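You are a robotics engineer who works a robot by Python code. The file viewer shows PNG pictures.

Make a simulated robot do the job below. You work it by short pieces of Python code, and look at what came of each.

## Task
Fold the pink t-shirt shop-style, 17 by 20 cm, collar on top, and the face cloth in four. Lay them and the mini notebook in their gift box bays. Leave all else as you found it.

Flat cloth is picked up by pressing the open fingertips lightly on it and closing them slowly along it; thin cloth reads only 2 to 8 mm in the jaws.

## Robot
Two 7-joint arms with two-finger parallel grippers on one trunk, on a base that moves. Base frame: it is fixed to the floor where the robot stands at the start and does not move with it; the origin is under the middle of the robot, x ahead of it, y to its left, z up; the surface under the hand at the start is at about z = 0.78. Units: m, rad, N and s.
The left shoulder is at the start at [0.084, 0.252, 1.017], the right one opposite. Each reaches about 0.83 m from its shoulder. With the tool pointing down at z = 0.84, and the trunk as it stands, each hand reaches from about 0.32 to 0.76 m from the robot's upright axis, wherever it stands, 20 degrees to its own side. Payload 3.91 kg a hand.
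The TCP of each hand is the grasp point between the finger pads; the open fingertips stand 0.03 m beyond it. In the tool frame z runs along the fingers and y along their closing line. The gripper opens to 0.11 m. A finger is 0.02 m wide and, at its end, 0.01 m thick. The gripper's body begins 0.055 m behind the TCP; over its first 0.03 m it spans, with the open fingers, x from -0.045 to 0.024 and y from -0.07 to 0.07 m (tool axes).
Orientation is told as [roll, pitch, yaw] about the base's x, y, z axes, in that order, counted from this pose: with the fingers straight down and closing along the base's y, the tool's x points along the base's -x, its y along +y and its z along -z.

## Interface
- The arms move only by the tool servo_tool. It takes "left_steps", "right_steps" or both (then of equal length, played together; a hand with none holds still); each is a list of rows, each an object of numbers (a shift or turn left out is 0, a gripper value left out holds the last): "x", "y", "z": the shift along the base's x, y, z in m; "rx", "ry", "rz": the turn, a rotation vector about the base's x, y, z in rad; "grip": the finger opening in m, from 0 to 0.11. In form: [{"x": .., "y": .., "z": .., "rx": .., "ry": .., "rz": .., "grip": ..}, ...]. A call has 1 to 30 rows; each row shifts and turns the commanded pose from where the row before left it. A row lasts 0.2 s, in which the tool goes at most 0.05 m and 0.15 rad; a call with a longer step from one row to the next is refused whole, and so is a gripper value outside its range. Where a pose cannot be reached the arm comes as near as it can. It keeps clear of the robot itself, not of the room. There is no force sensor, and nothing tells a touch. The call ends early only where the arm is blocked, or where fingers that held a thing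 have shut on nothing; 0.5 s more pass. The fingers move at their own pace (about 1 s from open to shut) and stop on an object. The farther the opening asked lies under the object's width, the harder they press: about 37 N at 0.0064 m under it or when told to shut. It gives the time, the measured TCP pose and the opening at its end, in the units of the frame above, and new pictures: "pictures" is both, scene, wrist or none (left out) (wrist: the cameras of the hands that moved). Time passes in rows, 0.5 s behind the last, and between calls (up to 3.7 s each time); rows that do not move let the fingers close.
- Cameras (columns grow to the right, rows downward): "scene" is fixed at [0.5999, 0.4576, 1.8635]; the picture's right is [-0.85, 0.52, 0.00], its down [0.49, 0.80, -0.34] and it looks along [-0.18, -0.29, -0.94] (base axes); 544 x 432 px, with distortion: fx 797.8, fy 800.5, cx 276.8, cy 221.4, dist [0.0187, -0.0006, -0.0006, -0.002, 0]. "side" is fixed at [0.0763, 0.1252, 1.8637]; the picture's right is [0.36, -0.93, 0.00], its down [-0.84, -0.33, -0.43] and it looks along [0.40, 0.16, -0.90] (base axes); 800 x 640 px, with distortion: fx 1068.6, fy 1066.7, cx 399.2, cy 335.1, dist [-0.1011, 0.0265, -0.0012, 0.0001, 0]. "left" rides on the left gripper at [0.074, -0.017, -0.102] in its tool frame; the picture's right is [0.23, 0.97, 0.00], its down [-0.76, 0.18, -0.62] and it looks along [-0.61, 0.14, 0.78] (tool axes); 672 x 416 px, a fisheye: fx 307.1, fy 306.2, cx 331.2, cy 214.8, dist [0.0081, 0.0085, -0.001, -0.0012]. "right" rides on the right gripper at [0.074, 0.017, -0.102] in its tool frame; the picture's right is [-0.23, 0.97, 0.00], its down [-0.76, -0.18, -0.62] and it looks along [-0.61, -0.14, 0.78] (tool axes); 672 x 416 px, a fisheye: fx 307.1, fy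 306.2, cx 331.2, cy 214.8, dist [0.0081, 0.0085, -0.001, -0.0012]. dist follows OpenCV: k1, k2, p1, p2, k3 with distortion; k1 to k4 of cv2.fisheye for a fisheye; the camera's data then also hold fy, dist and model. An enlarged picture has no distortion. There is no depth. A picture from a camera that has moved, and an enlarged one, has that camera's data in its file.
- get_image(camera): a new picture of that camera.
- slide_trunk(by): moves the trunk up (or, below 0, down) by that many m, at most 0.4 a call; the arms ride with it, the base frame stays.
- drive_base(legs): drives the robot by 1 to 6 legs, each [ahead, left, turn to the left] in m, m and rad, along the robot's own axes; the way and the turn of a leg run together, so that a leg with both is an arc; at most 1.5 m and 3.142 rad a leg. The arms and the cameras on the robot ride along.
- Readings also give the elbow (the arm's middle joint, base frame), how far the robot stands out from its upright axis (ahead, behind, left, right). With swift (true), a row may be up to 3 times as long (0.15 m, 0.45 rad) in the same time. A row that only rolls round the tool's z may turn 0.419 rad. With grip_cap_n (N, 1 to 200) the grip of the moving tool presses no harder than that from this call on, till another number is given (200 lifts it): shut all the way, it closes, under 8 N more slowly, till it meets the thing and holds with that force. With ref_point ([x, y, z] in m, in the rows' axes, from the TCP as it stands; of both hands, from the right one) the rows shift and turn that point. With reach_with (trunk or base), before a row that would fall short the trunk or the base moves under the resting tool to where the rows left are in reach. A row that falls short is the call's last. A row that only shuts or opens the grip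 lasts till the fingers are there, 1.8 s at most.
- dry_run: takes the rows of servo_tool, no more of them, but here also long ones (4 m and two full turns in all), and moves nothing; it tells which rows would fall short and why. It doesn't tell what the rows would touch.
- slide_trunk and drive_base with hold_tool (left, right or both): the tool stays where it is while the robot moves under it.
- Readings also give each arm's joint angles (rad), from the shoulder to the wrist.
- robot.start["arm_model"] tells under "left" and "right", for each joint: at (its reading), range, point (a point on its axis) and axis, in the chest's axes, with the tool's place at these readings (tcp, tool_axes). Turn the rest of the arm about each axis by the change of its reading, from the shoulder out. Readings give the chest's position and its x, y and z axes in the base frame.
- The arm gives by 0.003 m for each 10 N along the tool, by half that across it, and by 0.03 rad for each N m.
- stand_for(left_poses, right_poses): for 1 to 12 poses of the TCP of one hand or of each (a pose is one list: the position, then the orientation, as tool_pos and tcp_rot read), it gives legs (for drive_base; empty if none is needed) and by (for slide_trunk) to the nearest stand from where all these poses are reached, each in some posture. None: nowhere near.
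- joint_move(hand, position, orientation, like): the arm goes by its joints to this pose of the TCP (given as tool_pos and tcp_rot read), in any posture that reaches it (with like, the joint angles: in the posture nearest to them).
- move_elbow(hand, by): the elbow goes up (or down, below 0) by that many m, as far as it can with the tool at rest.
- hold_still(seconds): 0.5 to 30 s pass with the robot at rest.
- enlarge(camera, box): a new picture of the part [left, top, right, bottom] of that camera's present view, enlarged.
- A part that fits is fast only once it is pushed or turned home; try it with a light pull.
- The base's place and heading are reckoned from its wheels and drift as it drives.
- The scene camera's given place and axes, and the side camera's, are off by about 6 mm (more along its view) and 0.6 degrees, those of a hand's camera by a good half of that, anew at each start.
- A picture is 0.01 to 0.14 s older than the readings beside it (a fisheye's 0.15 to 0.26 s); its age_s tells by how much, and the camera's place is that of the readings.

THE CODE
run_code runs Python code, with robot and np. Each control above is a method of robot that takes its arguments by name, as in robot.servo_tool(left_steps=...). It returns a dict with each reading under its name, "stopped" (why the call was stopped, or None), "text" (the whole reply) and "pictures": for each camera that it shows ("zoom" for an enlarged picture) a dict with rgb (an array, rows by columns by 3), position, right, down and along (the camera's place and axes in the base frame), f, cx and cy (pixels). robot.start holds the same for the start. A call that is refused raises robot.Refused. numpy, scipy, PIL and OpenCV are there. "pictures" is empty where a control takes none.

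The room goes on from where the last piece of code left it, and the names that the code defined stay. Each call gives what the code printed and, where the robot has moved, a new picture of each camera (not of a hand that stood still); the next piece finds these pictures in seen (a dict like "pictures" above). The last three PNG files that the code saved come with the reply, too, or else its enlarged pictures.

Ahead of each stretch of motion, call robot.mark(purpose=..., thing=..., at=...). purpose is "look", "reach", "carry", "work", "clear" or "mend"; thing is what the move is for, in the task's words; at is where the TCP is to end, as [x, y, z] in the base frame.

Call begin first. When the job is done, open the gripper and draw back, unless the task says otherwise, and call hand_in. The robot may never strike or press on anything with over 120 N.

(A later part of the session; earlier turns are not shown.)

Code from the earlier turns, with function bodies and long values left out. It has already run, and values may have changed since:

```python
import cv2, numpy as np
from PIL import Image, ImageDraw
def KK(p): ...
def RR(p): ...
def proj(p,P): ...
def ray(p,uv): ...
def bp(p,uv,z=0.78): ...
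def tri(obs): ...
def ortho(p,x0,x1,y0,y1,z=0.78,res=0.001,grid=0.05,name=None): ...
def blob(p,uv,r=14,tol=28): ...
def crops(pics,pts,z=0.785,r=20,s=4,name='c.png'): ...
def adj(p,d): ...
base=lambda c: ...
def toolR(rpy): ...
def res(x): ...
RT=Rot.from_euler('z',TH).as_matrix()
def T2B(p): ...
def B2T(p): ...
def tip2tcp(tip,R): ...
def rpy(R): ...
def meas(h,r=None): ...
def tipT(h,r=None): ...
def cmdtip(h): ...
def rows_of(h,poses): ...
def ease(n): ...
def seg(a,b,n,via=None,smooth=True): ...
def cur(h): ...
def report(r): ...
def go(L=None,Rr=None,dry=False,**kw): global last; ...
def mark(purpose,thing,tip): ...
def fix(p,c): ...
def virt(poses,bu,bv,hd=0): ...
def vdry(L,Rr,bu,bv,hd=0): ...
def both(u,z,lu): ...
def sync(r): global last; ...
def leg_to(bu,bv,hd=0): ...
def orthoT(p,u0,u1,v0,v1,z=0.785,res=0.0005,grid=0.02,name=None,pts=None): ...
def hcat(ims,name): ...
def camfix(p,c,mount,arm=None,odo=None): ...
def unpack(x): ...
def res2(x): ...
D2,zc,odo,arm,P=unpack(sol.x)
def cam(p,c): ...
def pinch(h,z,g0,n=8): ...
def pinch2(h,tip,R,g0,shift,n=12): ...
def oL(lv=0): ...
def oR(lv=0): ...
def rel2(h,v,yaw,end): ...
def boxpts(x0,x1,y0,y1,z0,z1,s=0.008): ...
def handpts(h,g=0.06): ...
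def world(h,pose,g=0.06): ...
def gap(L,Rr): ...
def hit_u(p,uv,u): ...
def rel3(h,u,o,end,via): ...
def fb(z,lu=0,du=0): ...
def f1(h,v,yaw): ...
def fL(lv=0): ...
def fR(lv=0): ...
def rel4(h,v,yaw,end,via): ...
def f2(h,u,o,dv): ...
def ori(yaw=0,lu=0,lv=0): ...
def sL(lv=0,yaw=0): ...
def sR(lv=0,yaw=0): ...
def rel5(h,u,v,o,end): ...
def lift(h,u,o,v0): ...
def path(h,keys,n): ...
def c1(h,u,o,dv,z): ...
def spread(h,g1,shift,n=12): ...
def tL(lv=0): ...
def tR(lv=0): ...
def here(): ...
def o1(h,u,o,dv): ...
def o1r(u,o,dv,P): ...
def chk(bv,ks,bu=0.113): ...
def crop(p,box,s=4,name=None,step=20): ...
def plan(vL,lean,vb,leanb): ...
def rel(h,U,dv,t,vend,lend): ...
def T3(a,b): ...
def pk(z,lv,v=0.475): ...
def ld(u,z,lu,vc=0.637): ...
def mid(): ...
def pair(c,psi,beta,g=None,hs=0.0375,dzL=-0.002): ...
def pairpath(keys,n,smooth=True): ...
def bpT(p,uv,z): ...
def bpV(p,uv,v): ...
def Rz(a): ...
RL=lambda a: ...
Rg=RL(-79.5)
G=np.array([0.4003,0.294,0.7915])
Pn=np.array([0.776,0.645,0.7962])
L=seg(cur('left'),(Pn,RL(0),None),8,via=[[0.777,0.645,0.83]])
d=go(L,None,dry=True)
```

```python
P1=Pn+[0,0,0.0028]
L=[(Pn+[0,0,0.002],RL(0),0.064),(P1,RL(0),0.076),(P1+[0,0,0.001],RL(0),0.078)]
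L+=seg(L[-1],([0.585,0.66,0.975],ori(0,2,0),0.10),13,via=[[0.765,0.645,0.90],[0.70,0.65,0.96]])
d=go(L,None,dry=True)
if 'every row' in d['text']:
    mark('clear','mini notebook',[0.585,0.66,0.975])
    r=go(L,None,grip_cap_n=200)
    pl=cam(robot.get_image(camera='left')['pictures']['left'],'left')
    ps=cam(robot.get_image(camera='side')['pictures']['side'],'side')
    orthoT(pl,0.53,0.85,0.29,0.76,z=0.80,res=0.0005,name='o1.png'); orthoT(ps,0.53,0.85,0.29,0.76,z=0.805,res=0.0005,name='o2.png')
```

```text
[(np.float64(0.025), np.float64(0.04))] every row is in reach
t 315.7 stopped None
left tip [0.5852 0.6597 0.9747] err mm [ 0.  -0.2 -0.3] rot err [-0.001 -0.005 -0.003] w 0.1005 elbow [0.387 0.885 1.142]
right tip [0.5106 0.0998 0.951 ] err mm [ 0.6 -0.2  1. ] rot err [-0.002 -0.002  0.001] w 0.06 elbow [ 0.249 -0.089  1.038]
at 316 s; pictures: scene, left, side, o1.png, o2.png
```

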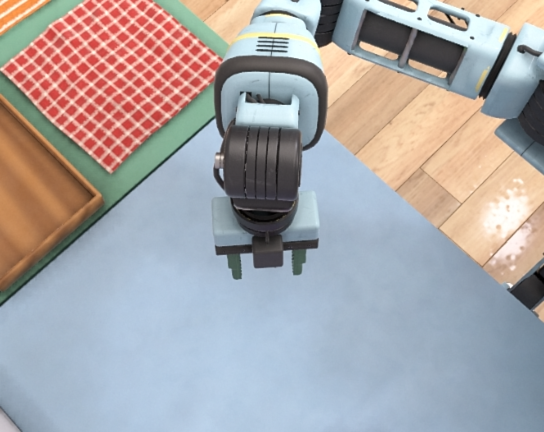

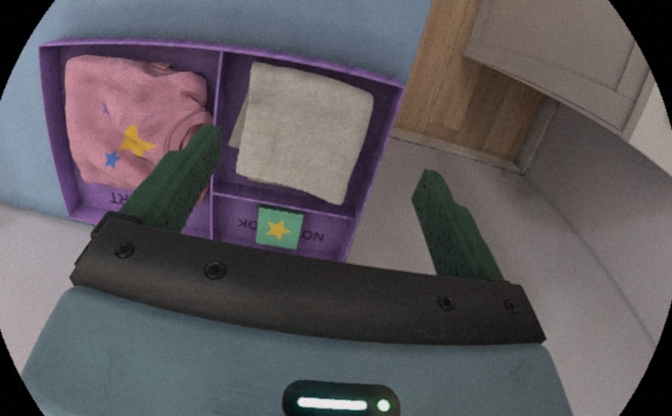

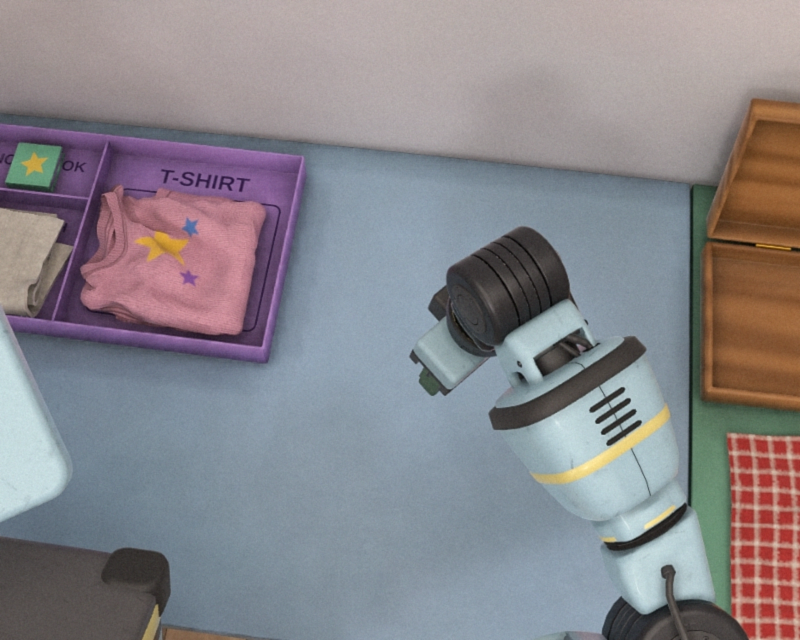

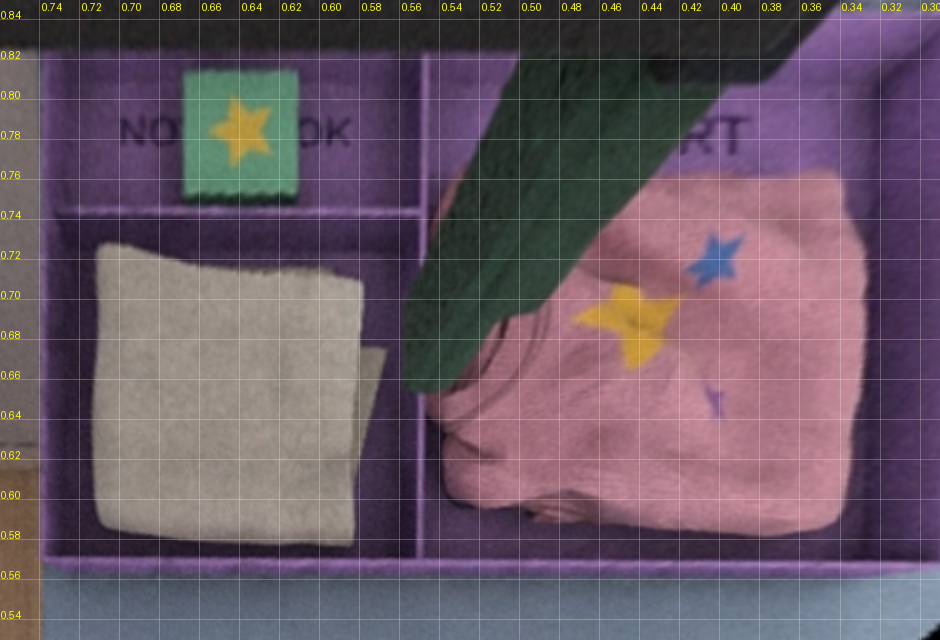

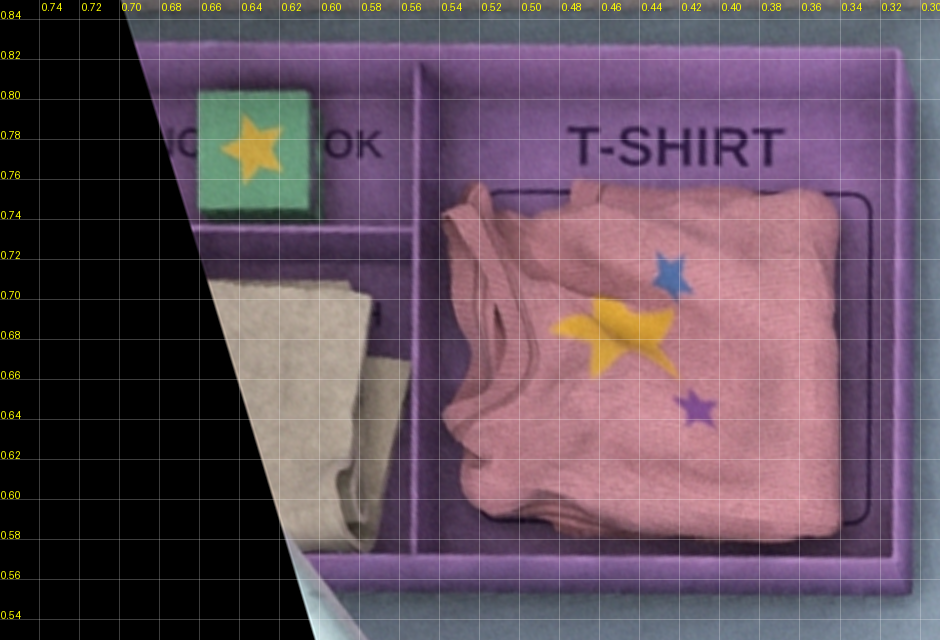

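```python
zs=robot.enlarge(camera='side',box=[0,195,125,335])['pictures']['zoom']
zl=robot.enlarge(camera='left',box=[205,45,305,215])['pictures']['zoom']
hcat([Image.fromarray(z['rgb']) for z in (zs,zl)],'z.png')
hcat([orthoT(pl,0.56,0.75,0.53,0.63,z=z,res=0.00025,grid=0.01) for z in (0.791,0.803,0.815)],'o.png')
# finger profile in the tool frame, from the left camera (near face x=+0.01)
p_,R_=meas('left')
def toolpt(uv,x=0.01):
    o=(pl['position']-p_)@R_; d=ray(pl,np.array([uv],float))[0]@R_; t=(x-o[0])/d[0]; return np.round(o+t*d,4)
crop(pl,(90,100,250,250),5,name='c.png',step=10)
```

```text
at 316 s; pictures: z.png, o.png, c.png
```

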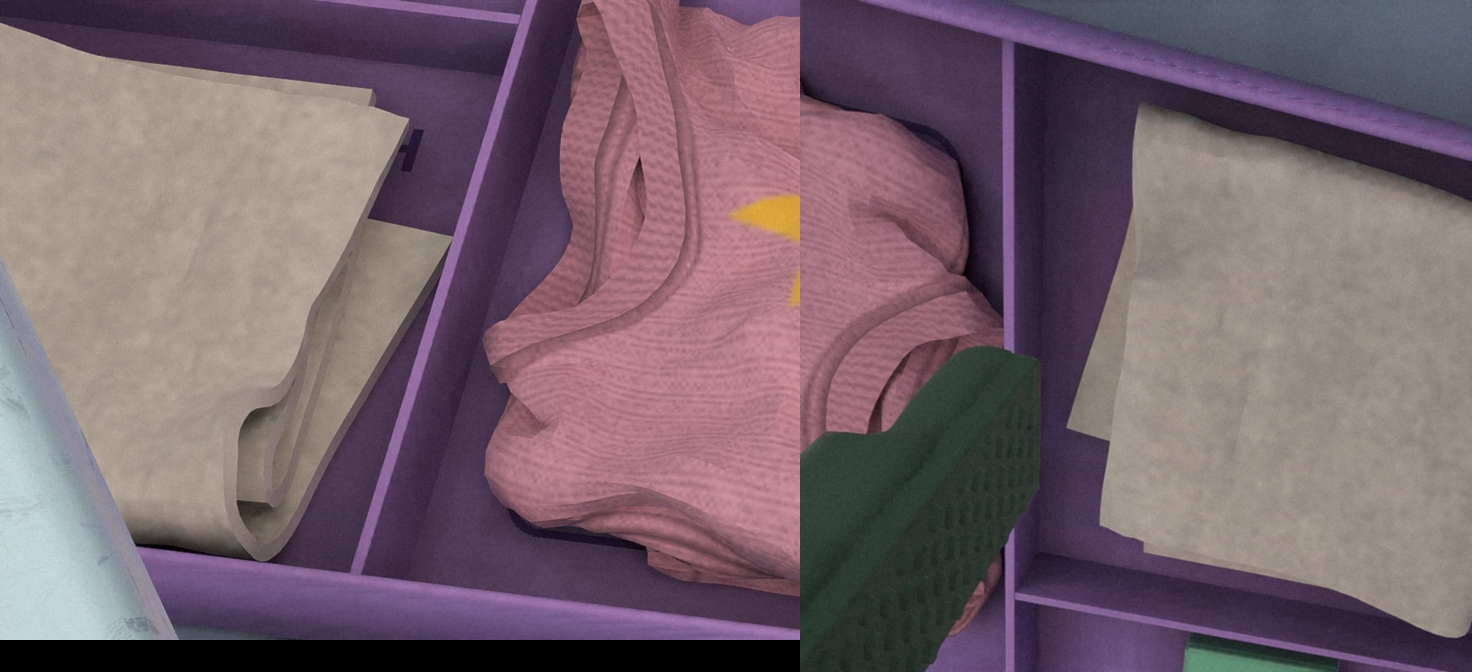

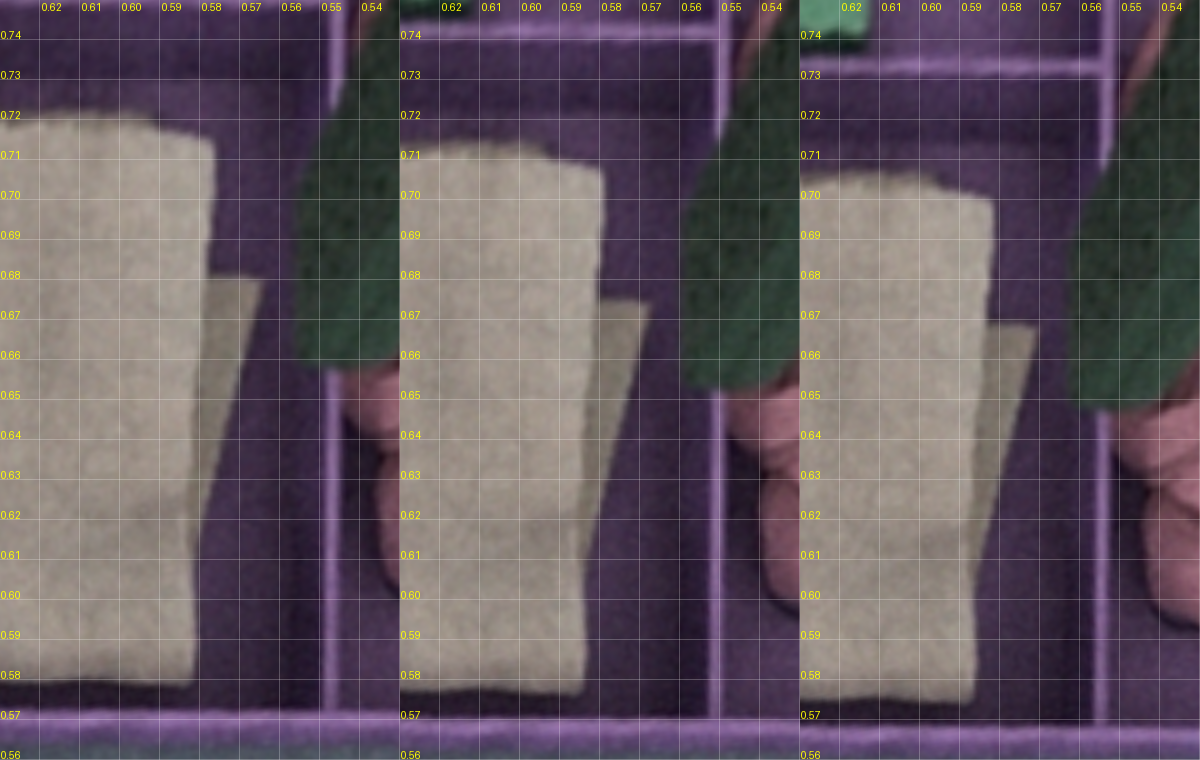

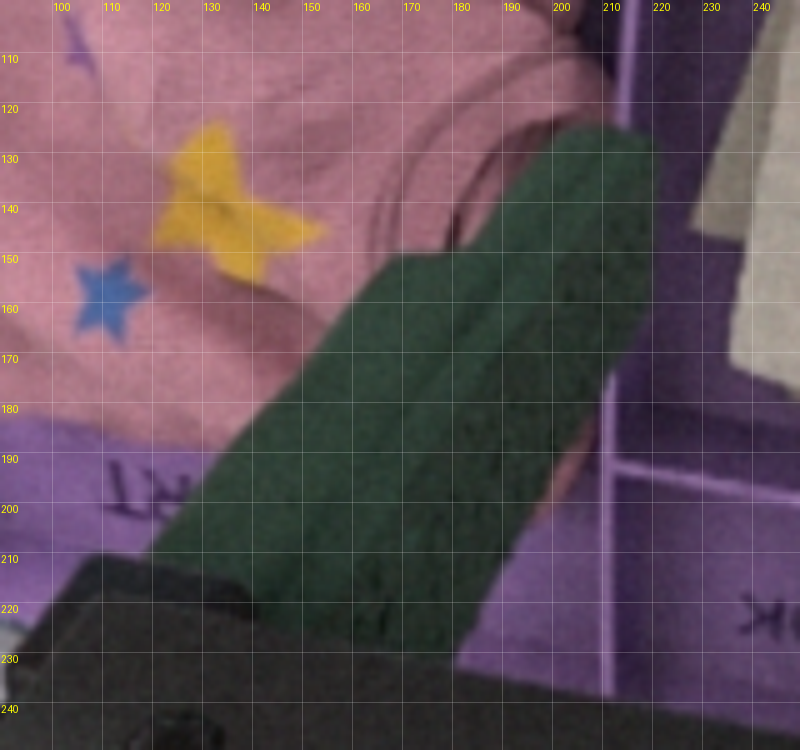

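```python
for n,uv in [('tip inner',(220,128)),('tip outer',(202,125)),('neck',(183,149)),('step',(168,151)),('root outer',(119,210))]: print(n,toolpt(uv))
for lu,lv,g in [(-10,-12,0.11),(-10,-15,0.11),(0,-14,0.11)]:
    R_w=ori(0,lu,lv); A=RT.T@R_w
    pts={'outer tip':[0,-g/2-0.009,0],'inner tip':[0,-g/2,0],'step':[0,-g/2-0.015,-0.022],'other inner':[0,g/2,0]}
    print(lu,lv,{k:np.round(A@np.array(v),4).tolist() for k,v in pts.items()})
```

```text
tip inner [ 0.01   -0.0494  0.0207]
tip outer [ 0.01   -0.0582  0.021 ]
neck [ 0.01   -0.0574 -0.0027]
step [ 0.01   -0.0625 -0.0058]
root outer [ 0.01   -0.0626 -0.0424]
-10 -12 {'outer tip': [0.0, -0.0626, -0.0133], 'inner tip': [0.0, -0.0538, -0.0114], 'step': [-0.0038, -0.073, 0.0066], 'other inner': [-0.0, 0.0538, 0.0114]}
-10 -15 {'outer tip': [0.0, -0.0618, -0.0166], 'inner tip': [0.0, -0.0531, -0.0142], 'step': [-0.0038, -0.0732, 0.0028], 'other inner': [-0.0, 0.0531, 0.0142]}
0 -14 {'outer tip': [-0.0, -0.0621, -0.0155], 'inner tip': [-0.0, -0.0534, -0.0133], 'step': [-0.0, -0.0732, 0.0044], 'other inner': [0.0, 0.0534, 0.0133]}
at 316 s; pictures: none, as the robot has not moved
```

```python
Rw=ori(0,-6,-16); Aw=RT.T@Rw; g=0.11
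off=Aw@np.array([0.007,-g/2-0.009,0])      # lowest corner of the working finger, from the tip centre
print(np.round(off,4))
def tipfor(c): return np.array(c)-off
C0=np.array([0.666,0.5705,0.812])
L=seg(cur('left'),(tipfor(C0),Rw,g),11,via=[tipfor(C0)+[0,0.004,0.07]])
L2=seg(L[-1],(tipfor([0.666,0.5705,0.7905]),Rw,None),3); L2+=seg(L2[-1],(tipfor([0.708,0.578,0.7905]),Rw,None),5)
d=go(L+L2,None,dry=True)
if 'every row' in d['text']:
    mark('mend','face cloth',tipfor([0.666,0.5705,0.7905]))
    r=go(L,None)
    pl=cam(robot.get_image(camera='left')['pictures']['left'],'left')
    hcat([orthoT(pl,0.60,0.75,0.53,0.63,z=z,res=0.00025,grid=0.01) for z in (0.793,0.803,0.815)],'o.png')
```

```text
[-0.007  -0.0613 -0.0183]
[(np.float64(0.021), np.float64(0.035))] every row is in reach
t 318.4 stopped None
left tip [0.6728 0.6315 0.8301] err mm [-0.2 -0.3 -0.2] rot err [-0.002 -0.001 -0.003] w 0.11 elbow [0.441 0.794 1.089]
right tip [0.5106 0.0998 0.9508] err mm [ 0.6 -0.2  0.8] rot err [-0.002 -0.002  0.001] w 0.06 elbow [ 0.248 -0.09   1.038]
at 318 s; pictures: scene, left, side, o.png
```

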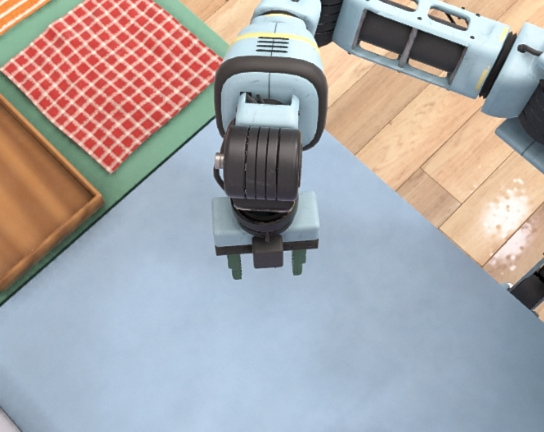

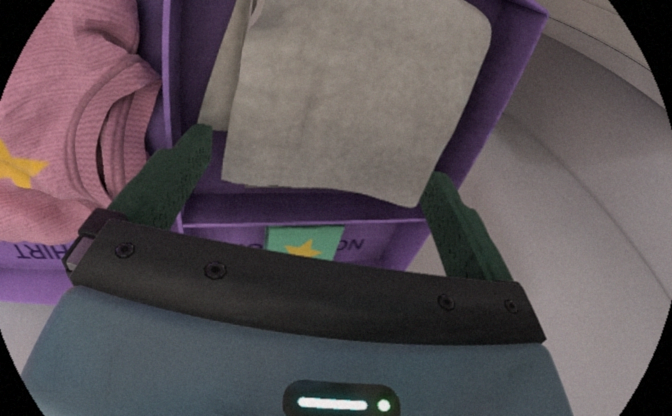

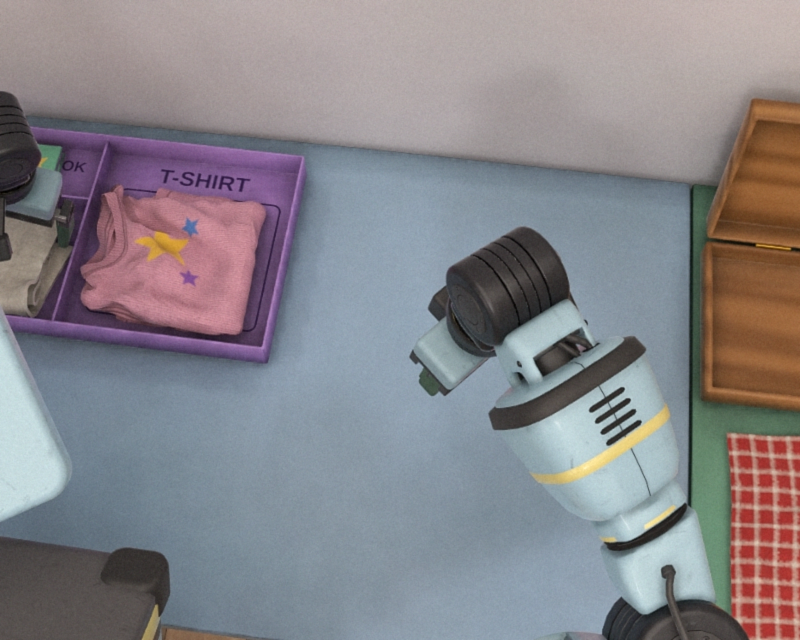

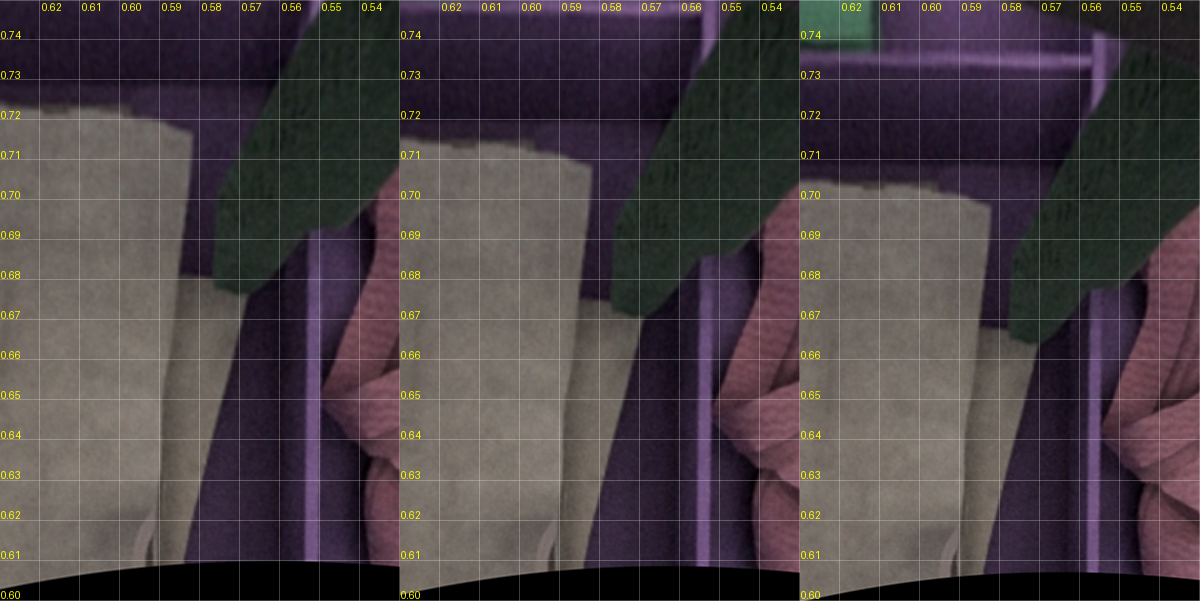

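```python
L=seg(cur('left'),(tipfor([0.666,0.5755,0.7905]),Rw,None),4,via=[tipfor([0.666,0.5755,0.805])])
L+=seg(L[-1],(tipfor([0.704,0.581,0.7905]),Rw,None),9)
mark('mend','face cloth',tipfor([0.704,0.581,0.7905]))
r=go(L,None)
pl=cam(robot.get_image(camera='left')['pictures']['left'],'left')
orthoT(pl,0.58,0.76,0.53,0.75,z=0.80,res=0.0003,grid=0.01,name='o.png')
zs=robot.enlarge(camera='side',box=[0,195,125,335])['pictures']['zoom']; Image.fromarray(zs['rgb']).save('z.png')
```

```text
t 321.2 stopped None
left tip [0.7107 0.6416 0.8109] err mm [-0.3 -0.4  2.2] rot err [-0.01  -0.001 -0.005] w 0.1099 elbow [0.45  0.774 1.066]
right tip [0.5103 0.0997 0.9511] err mm [ 0.3 -0.2  1.1] rot err [-0.002 -0.002  0.001] w 0.06 elbow [ 0.248 -0.09   1.038]
at 321 s; pictures: scene, left, side, o.png, z.png
```

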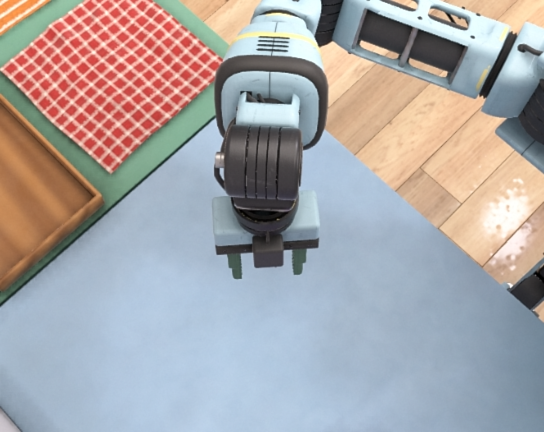

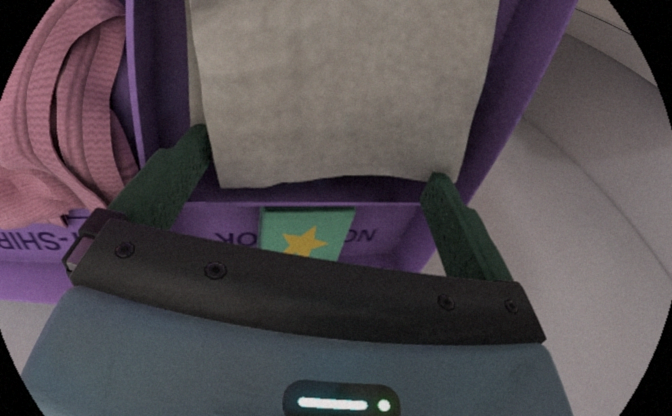

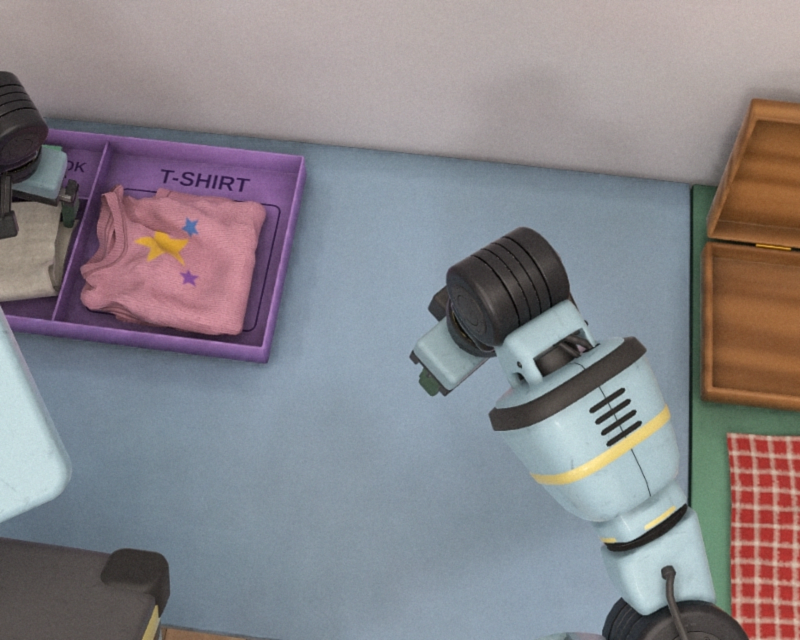

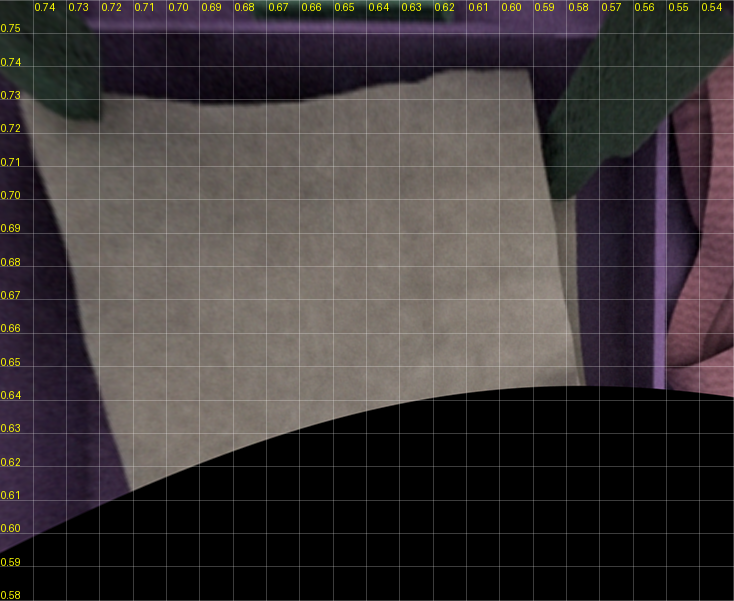

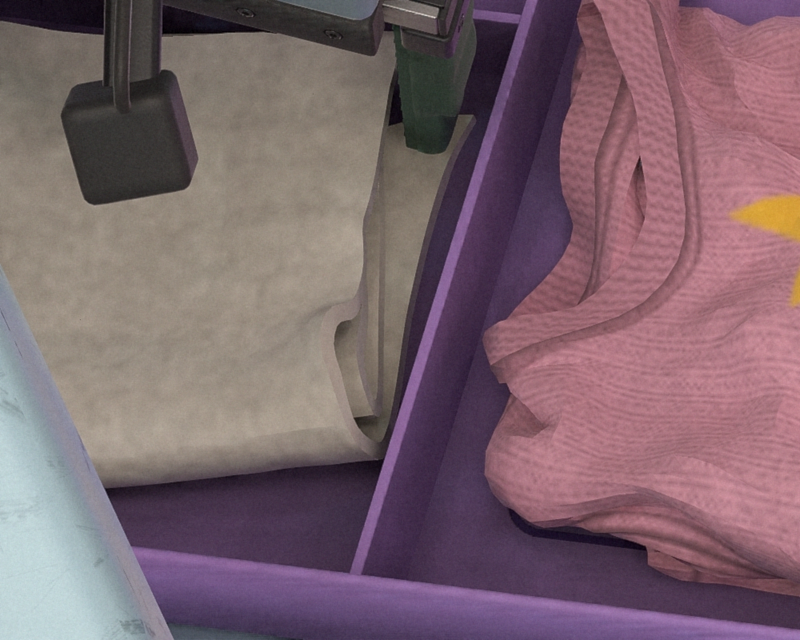

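```python
ps=cam(robot.get_image(camera='side')['pictures']['side'],'side')
def sz(x,y): return (x/6.4-0.42,195+y/6.4*(140/140)*(640/640)*(6.4*140/640)/1.4-0.42)
print({k:zs[k] for k in ('f','cx','cy')},zs['rgb'].shape)
raw=robot.get_image(camera='side')['pictures']['side']
def zoom2raw(z,uv,p):
    d=z['along']+z['right']*(uv[0]-z['cx'])/z['f']+z['down']*(uv[1]-z['cy'])/z['f']
    return proj(camfix(p,'side',D2['side']*0) if False else rawp,np.array(z['position'])+d)[0]
rawp=dict(ps); 
for k in ('position','right','down','along'): rawp[k]=np.array(raw[k])
zz={k:(np.array(v) if k in('position','right','down','along') else v) for k,v in zs.items()}
for n,uv,z in [('bottom corner now',(472,117),0.791),('bottom corner before',(452,237),0.791),('top corner before',(409,120),0.803),('L2 before',(372,90),0.797),('finger',(428,152),0.791),('nose R',(378,455),0.795),('divider base',(500,75),0.789)]:
    q=zoom2raw(zz,uv,ps); print(n,np.round(q,1),bpT(ps,q,z))
print('top corner',[bpT(pl,(220,186),z) for z in (0.80,0.805,0.81)])
```

```text
{'f': 4802.0, 'cx': 1929.9, 'cy': 639.5} (640, 800, 3)
bottom corner now [ 77.9 220. ] [0.7124 0.5641 0.791 ]
bottom corner before [ 73.5 246.4] [0.6764 0.5599 0.791 ]
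top corner before [ 64.3 220.8] [0.7026 0.5749 0.803 ]
L2 before [ 56.4 214.2] [0.7136 0.5895 0.797 ]
finger [ 68.4 227.8] [0.7005 0.5727 0.791 ]
nose R [ 57.4 294.4] [0.6103 0.5604 0.795 ]
divider base [ 84.1 210.8] [0.727 0.561 0.789]
top corner [array([0.7379, 0.5916, 0.8   ]), array([0.7336, 0.5918, 0.805 ]), array([0.7293, 0.5919, 0.81  ])]
at 321 s; pictures: none, as the robot has not moved
```

```python
L=seg(cur('left'),(tipfor([0.712,0.592,0.7905]),Rw,None),5)
L+=seg(L[-1],(tipfor([0.69,0.583,0.86]),Rw,None),7,via=[tipfor([0.711,0.584,0.82])])
d=go(L,None,dry=True)
if 'every row' in d['text']:
    mark('mend','face cloth',tipfor([0.712,0.592,0.7905]))
    r=go(L,None)
    pl=cam(robot.get_image(camera='left')['pictures']['left'],'left')
    orthoT(pl,0.56,0.76,0.53,0.75,z=0.803,res=0.0003,grid=0.01,name='o.png')
    zs=robot.enlarge(camera='side',box=[0,195,125,335])['pictures']['zoom']; Image.fromarray(zs['rgb']).save('z.png')
```

```text
[(np.float64(0.013), np.float64(0.0))] every row is in reach
t 324.0 stopped None
left tip [0.6976 0.6437 0.8784] err mm [ 0.6 -0.6  0.1] rot err [-0.003 -0.001 -0.003] w 0.11 elbow [0.44  0.784 1.104]
right tip [0.5106 0.0997 0.951 ] err mm [ 0.6 -0.3  1. ] rot err [-0.002 -0.002  0.001] w 0.06 elbow [ 0.248 -0.09   1.038]
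at 324 s; pictures: scene, left, side, o.png, z.png
```

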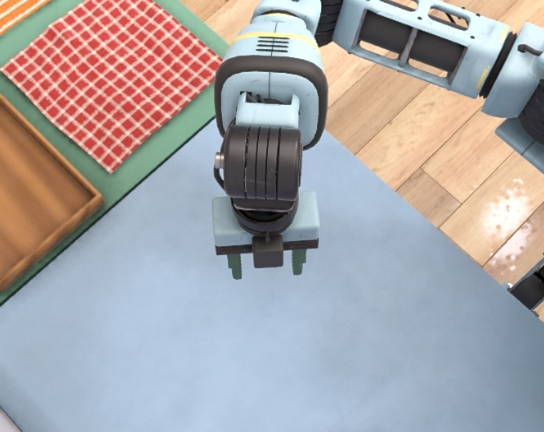

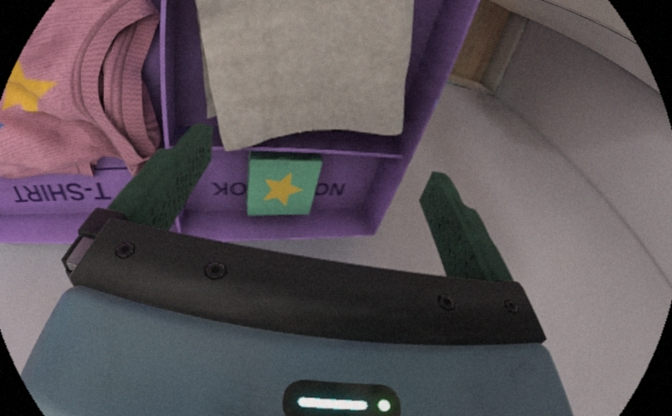

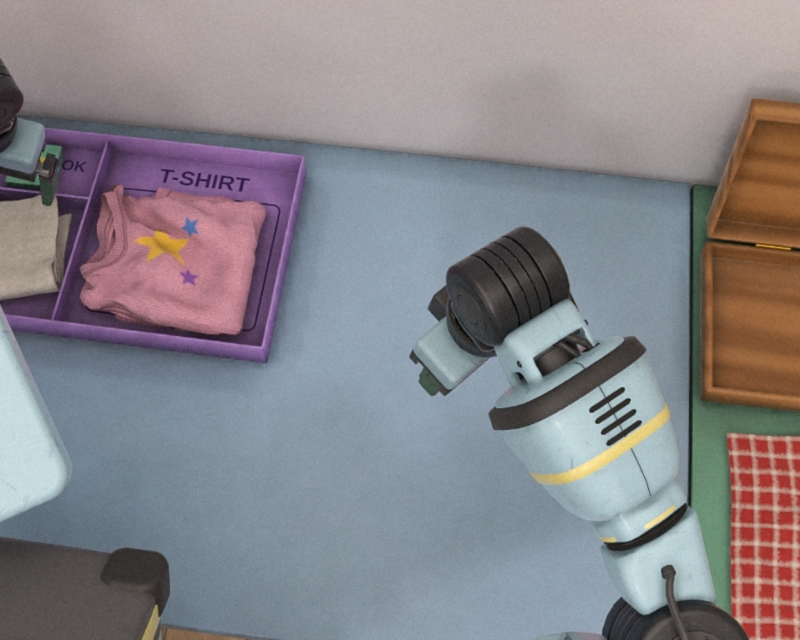

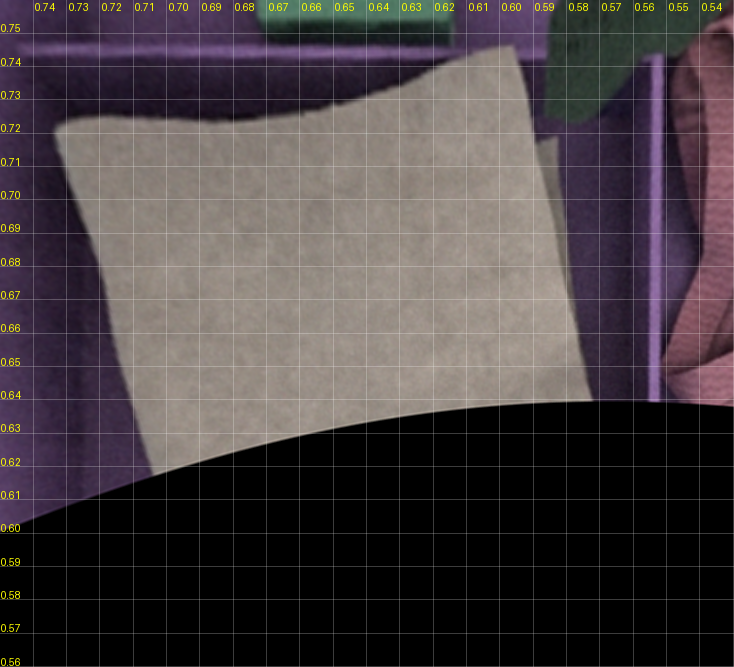

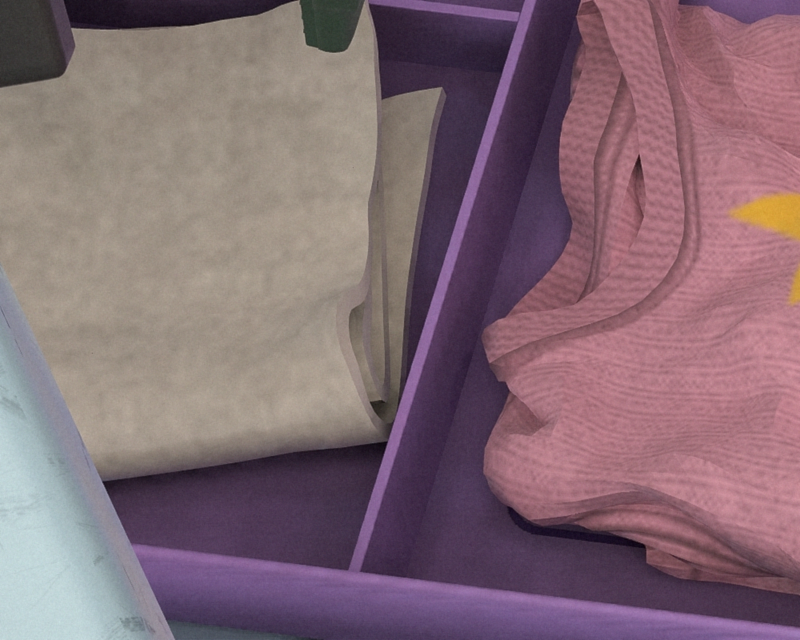

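```python
Rw2=ori(0,-6,-6)
L=seg(cur('left'),([0.678,0.611,0.818],Rw2,0.0),7,via=[[0.68,0.615,0.865]])
L=[(p,R,g_) for (p,R,_),g_ in zip(L,[0.085,0.06,0.035,0.01,0.0,0.0,0.0])]
L+=seg(L[-1],([0.678,0.611,0.8005],Rw2,None),3)
L+=seg(L[-1],([0.650,0.608,0.8005],Rw2,None),7)
d=go(L,None,dry=True)
if 'every row' in d['text']:
    mark('mend','face cloth',[0.650,0.608,0.8005])
    r=go(L,None)
    pl=cam(robot.get_image(camera='left')['pictures']['left'],'left')
    orthoT(pl,0.56,0.76,0.53,0.75,z=0.803,res=0.0003,grid=0.01,name='o.png')
    zs=robot.enlarge(camera='side',box=[0,195,125,335])['pictures']['zoom']; Image.fromarray(zs['rgb']).save('z.png')
```

```text
[(np.float64(0.013), np.float64(0.031))] every row is in reach
t 327.7 stopped None
left tip [0.652  0.6076 0.803 ] err mm [ 1.7 -0.5  2.4] rot err [ 0.004 -0.008 -0.002] w 0.0 elbow [0.438 0.822 1.07 ]
right tip [0.5105 0.0997 0.951 ] err mm [ 0.5 -0.2  1. ] rot err [-0.002 -0.002  0.001] w 0.06 elbow [ 0.249 -0.09   1.038]
at 328 s; pictures: scene, left, side, o.png, z.png
```

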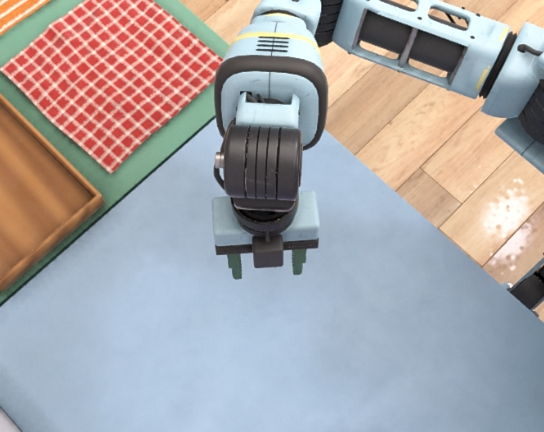

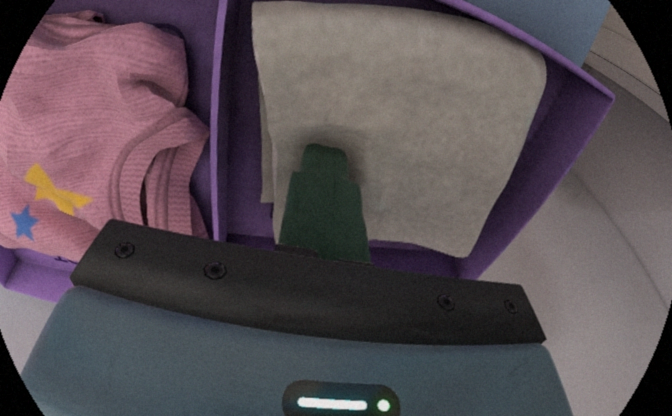

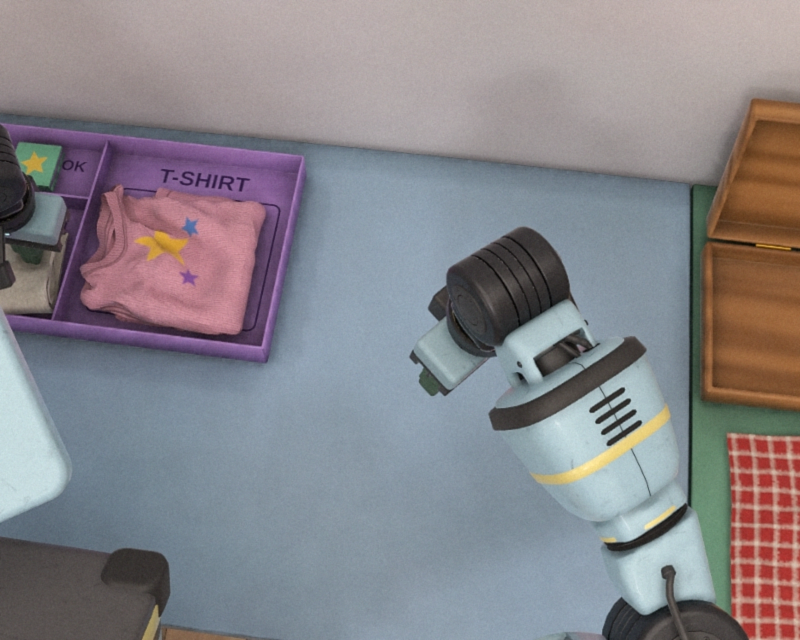

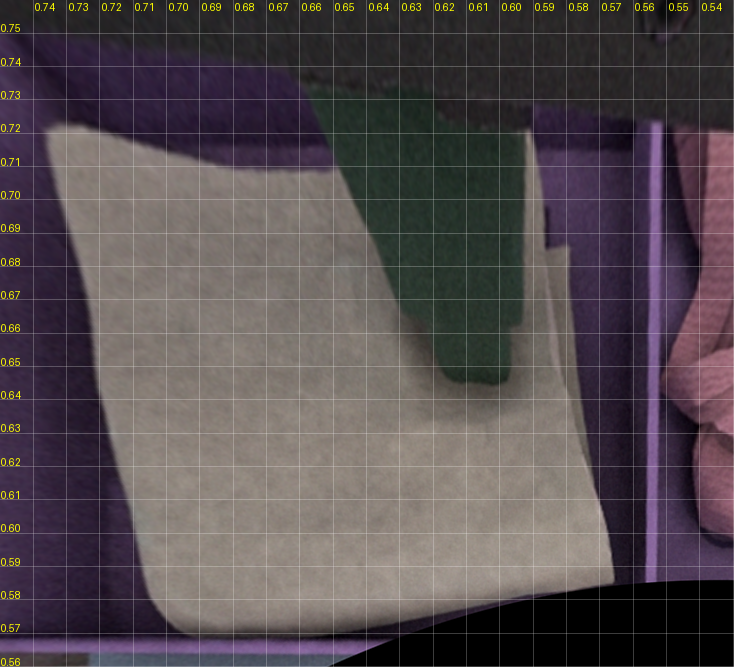

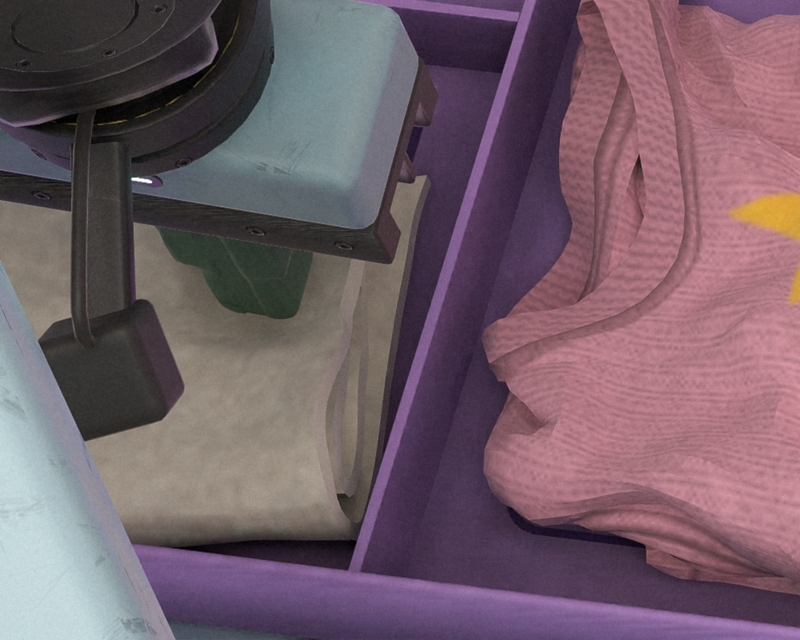

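```python
L=seg(cur('left'),([0.575,0.665,0.965],ori(0,2,0),0.10),12,via=[[0.65,0.608,0.88],[0.62,0.63,0.95]])
L=[(p,R,g_) for (p,R,_),g_ in zip(L,[0,0,0,0.01,0.025,0.04,0.055,0.07,0.085,0.10,0.10,0.10])]
d=go(L,None,dry=True)
if 'every row' in d['text']:
    mark('clear','face cloth',[0.575,0.665,0.965])
    r=go(L,None)
    pl=cam(robot.get_image(camera='left')['pictures']['left'],'left'); ps=cam(robot.get_image(camera='side')['pictures']['side'],'side')
    orthoT(pl,0.53,0.85,0.29,0.76,z=0.80,res=0.0005,name='o1.png'); orthoT(ps,0.53,0.85,0.29,0.76,z=0.803,res=0.0005,name='o2.png')
    zs=robot.enlarge(camera='side',box=[0,195,125,335])['pictures']['zoom']; Image.fromarray(zs['rgb']).save('z.png')
```

```text
[(np.float64(0.021), np.float64(0.018))] every row is in reach
t 330.6 stopped None
left tip [0.5759 0.6641 0.9649] err mm [ 0.9 -0.9 -0.1] rot err [ 0.002 -0.001 -0.   ] w 0.1002 elbow [0.384 0.895 1.136]
right tip [0.5107 0.0996 0.9509] err mm [ 0.7 -0.3  0.9] rot err [-0.002 -0.002  0.001] w 0.06 elbow [ 0.248 -0.09   1.038]
at 331 s; pictures: scene, left, side, o1.png, o2.png, z.png
```

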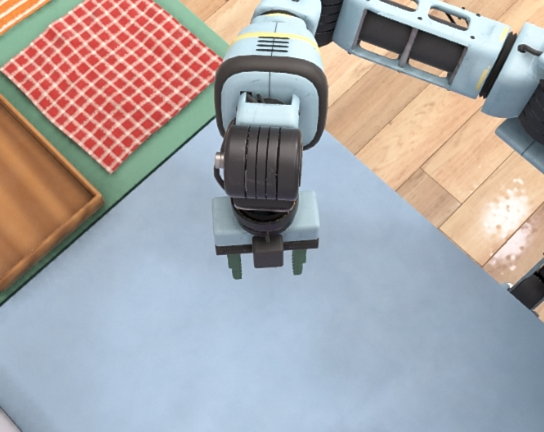

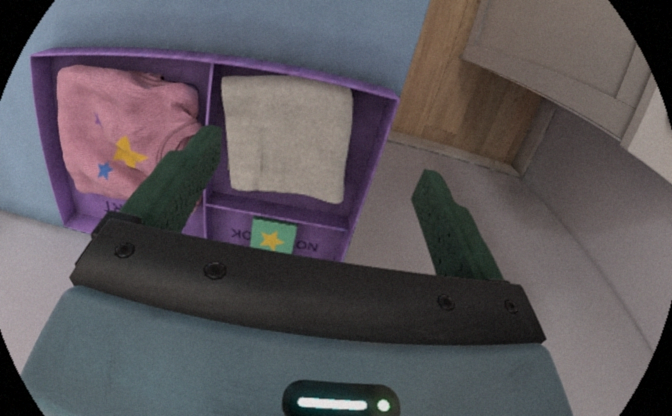

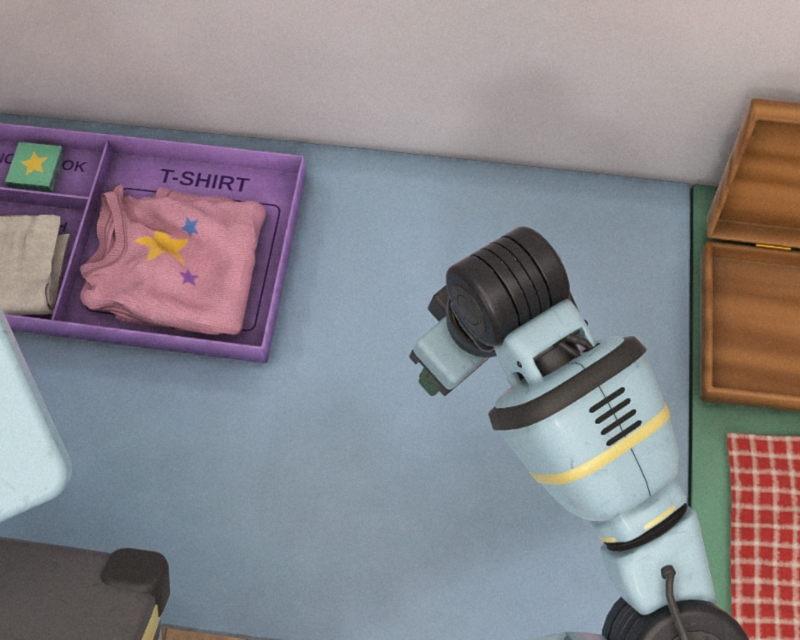

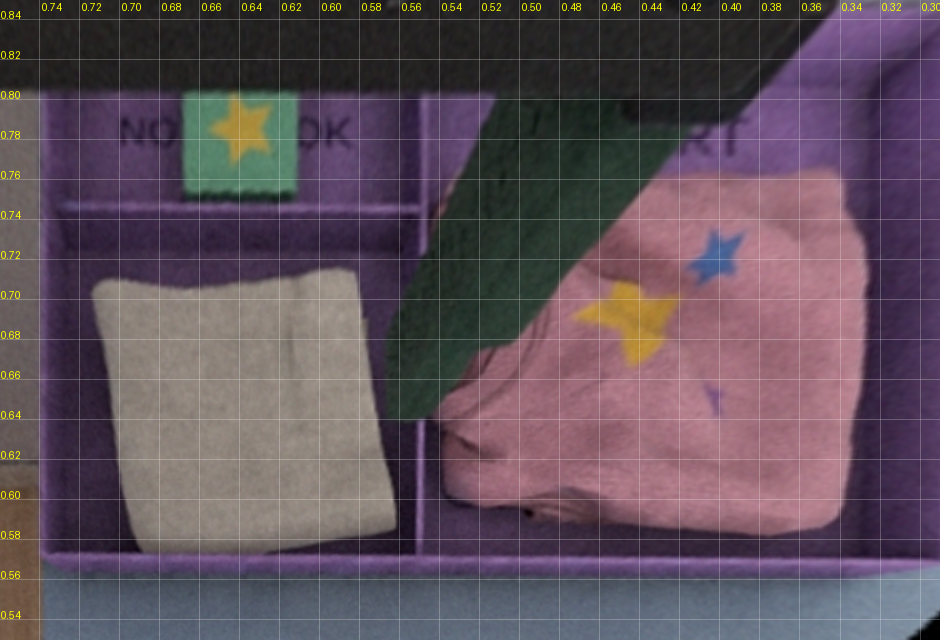

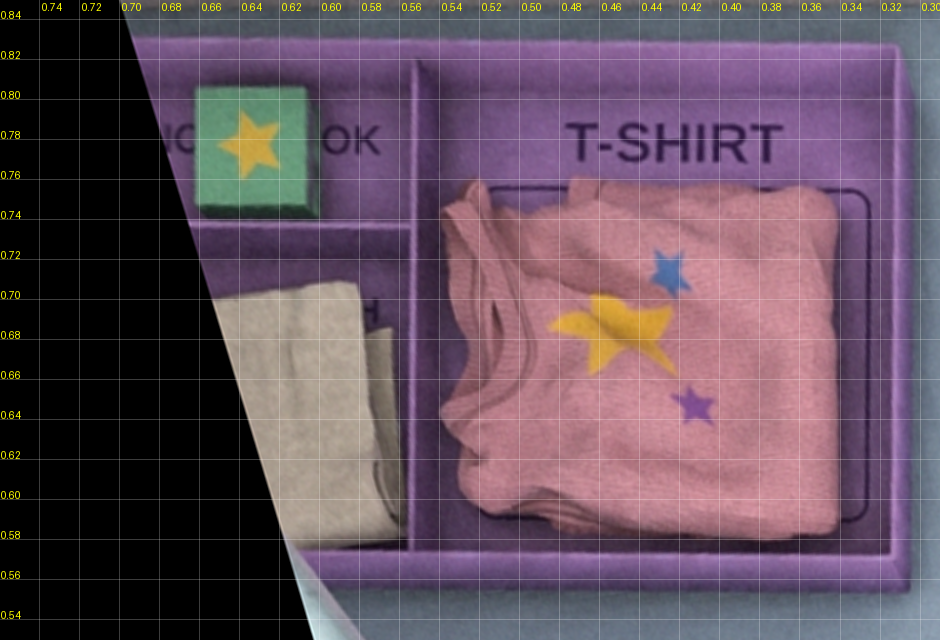

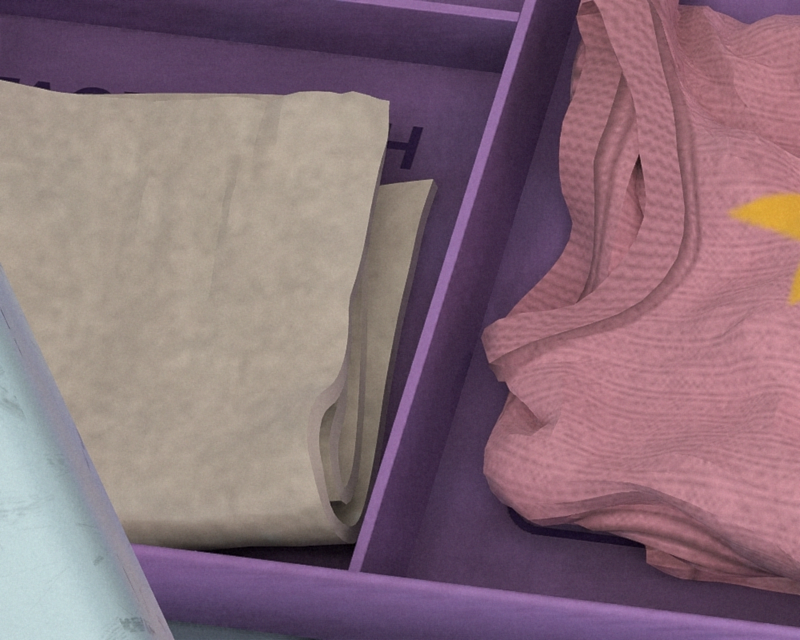

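Request:
hand_in()

```text
Handed in.
```

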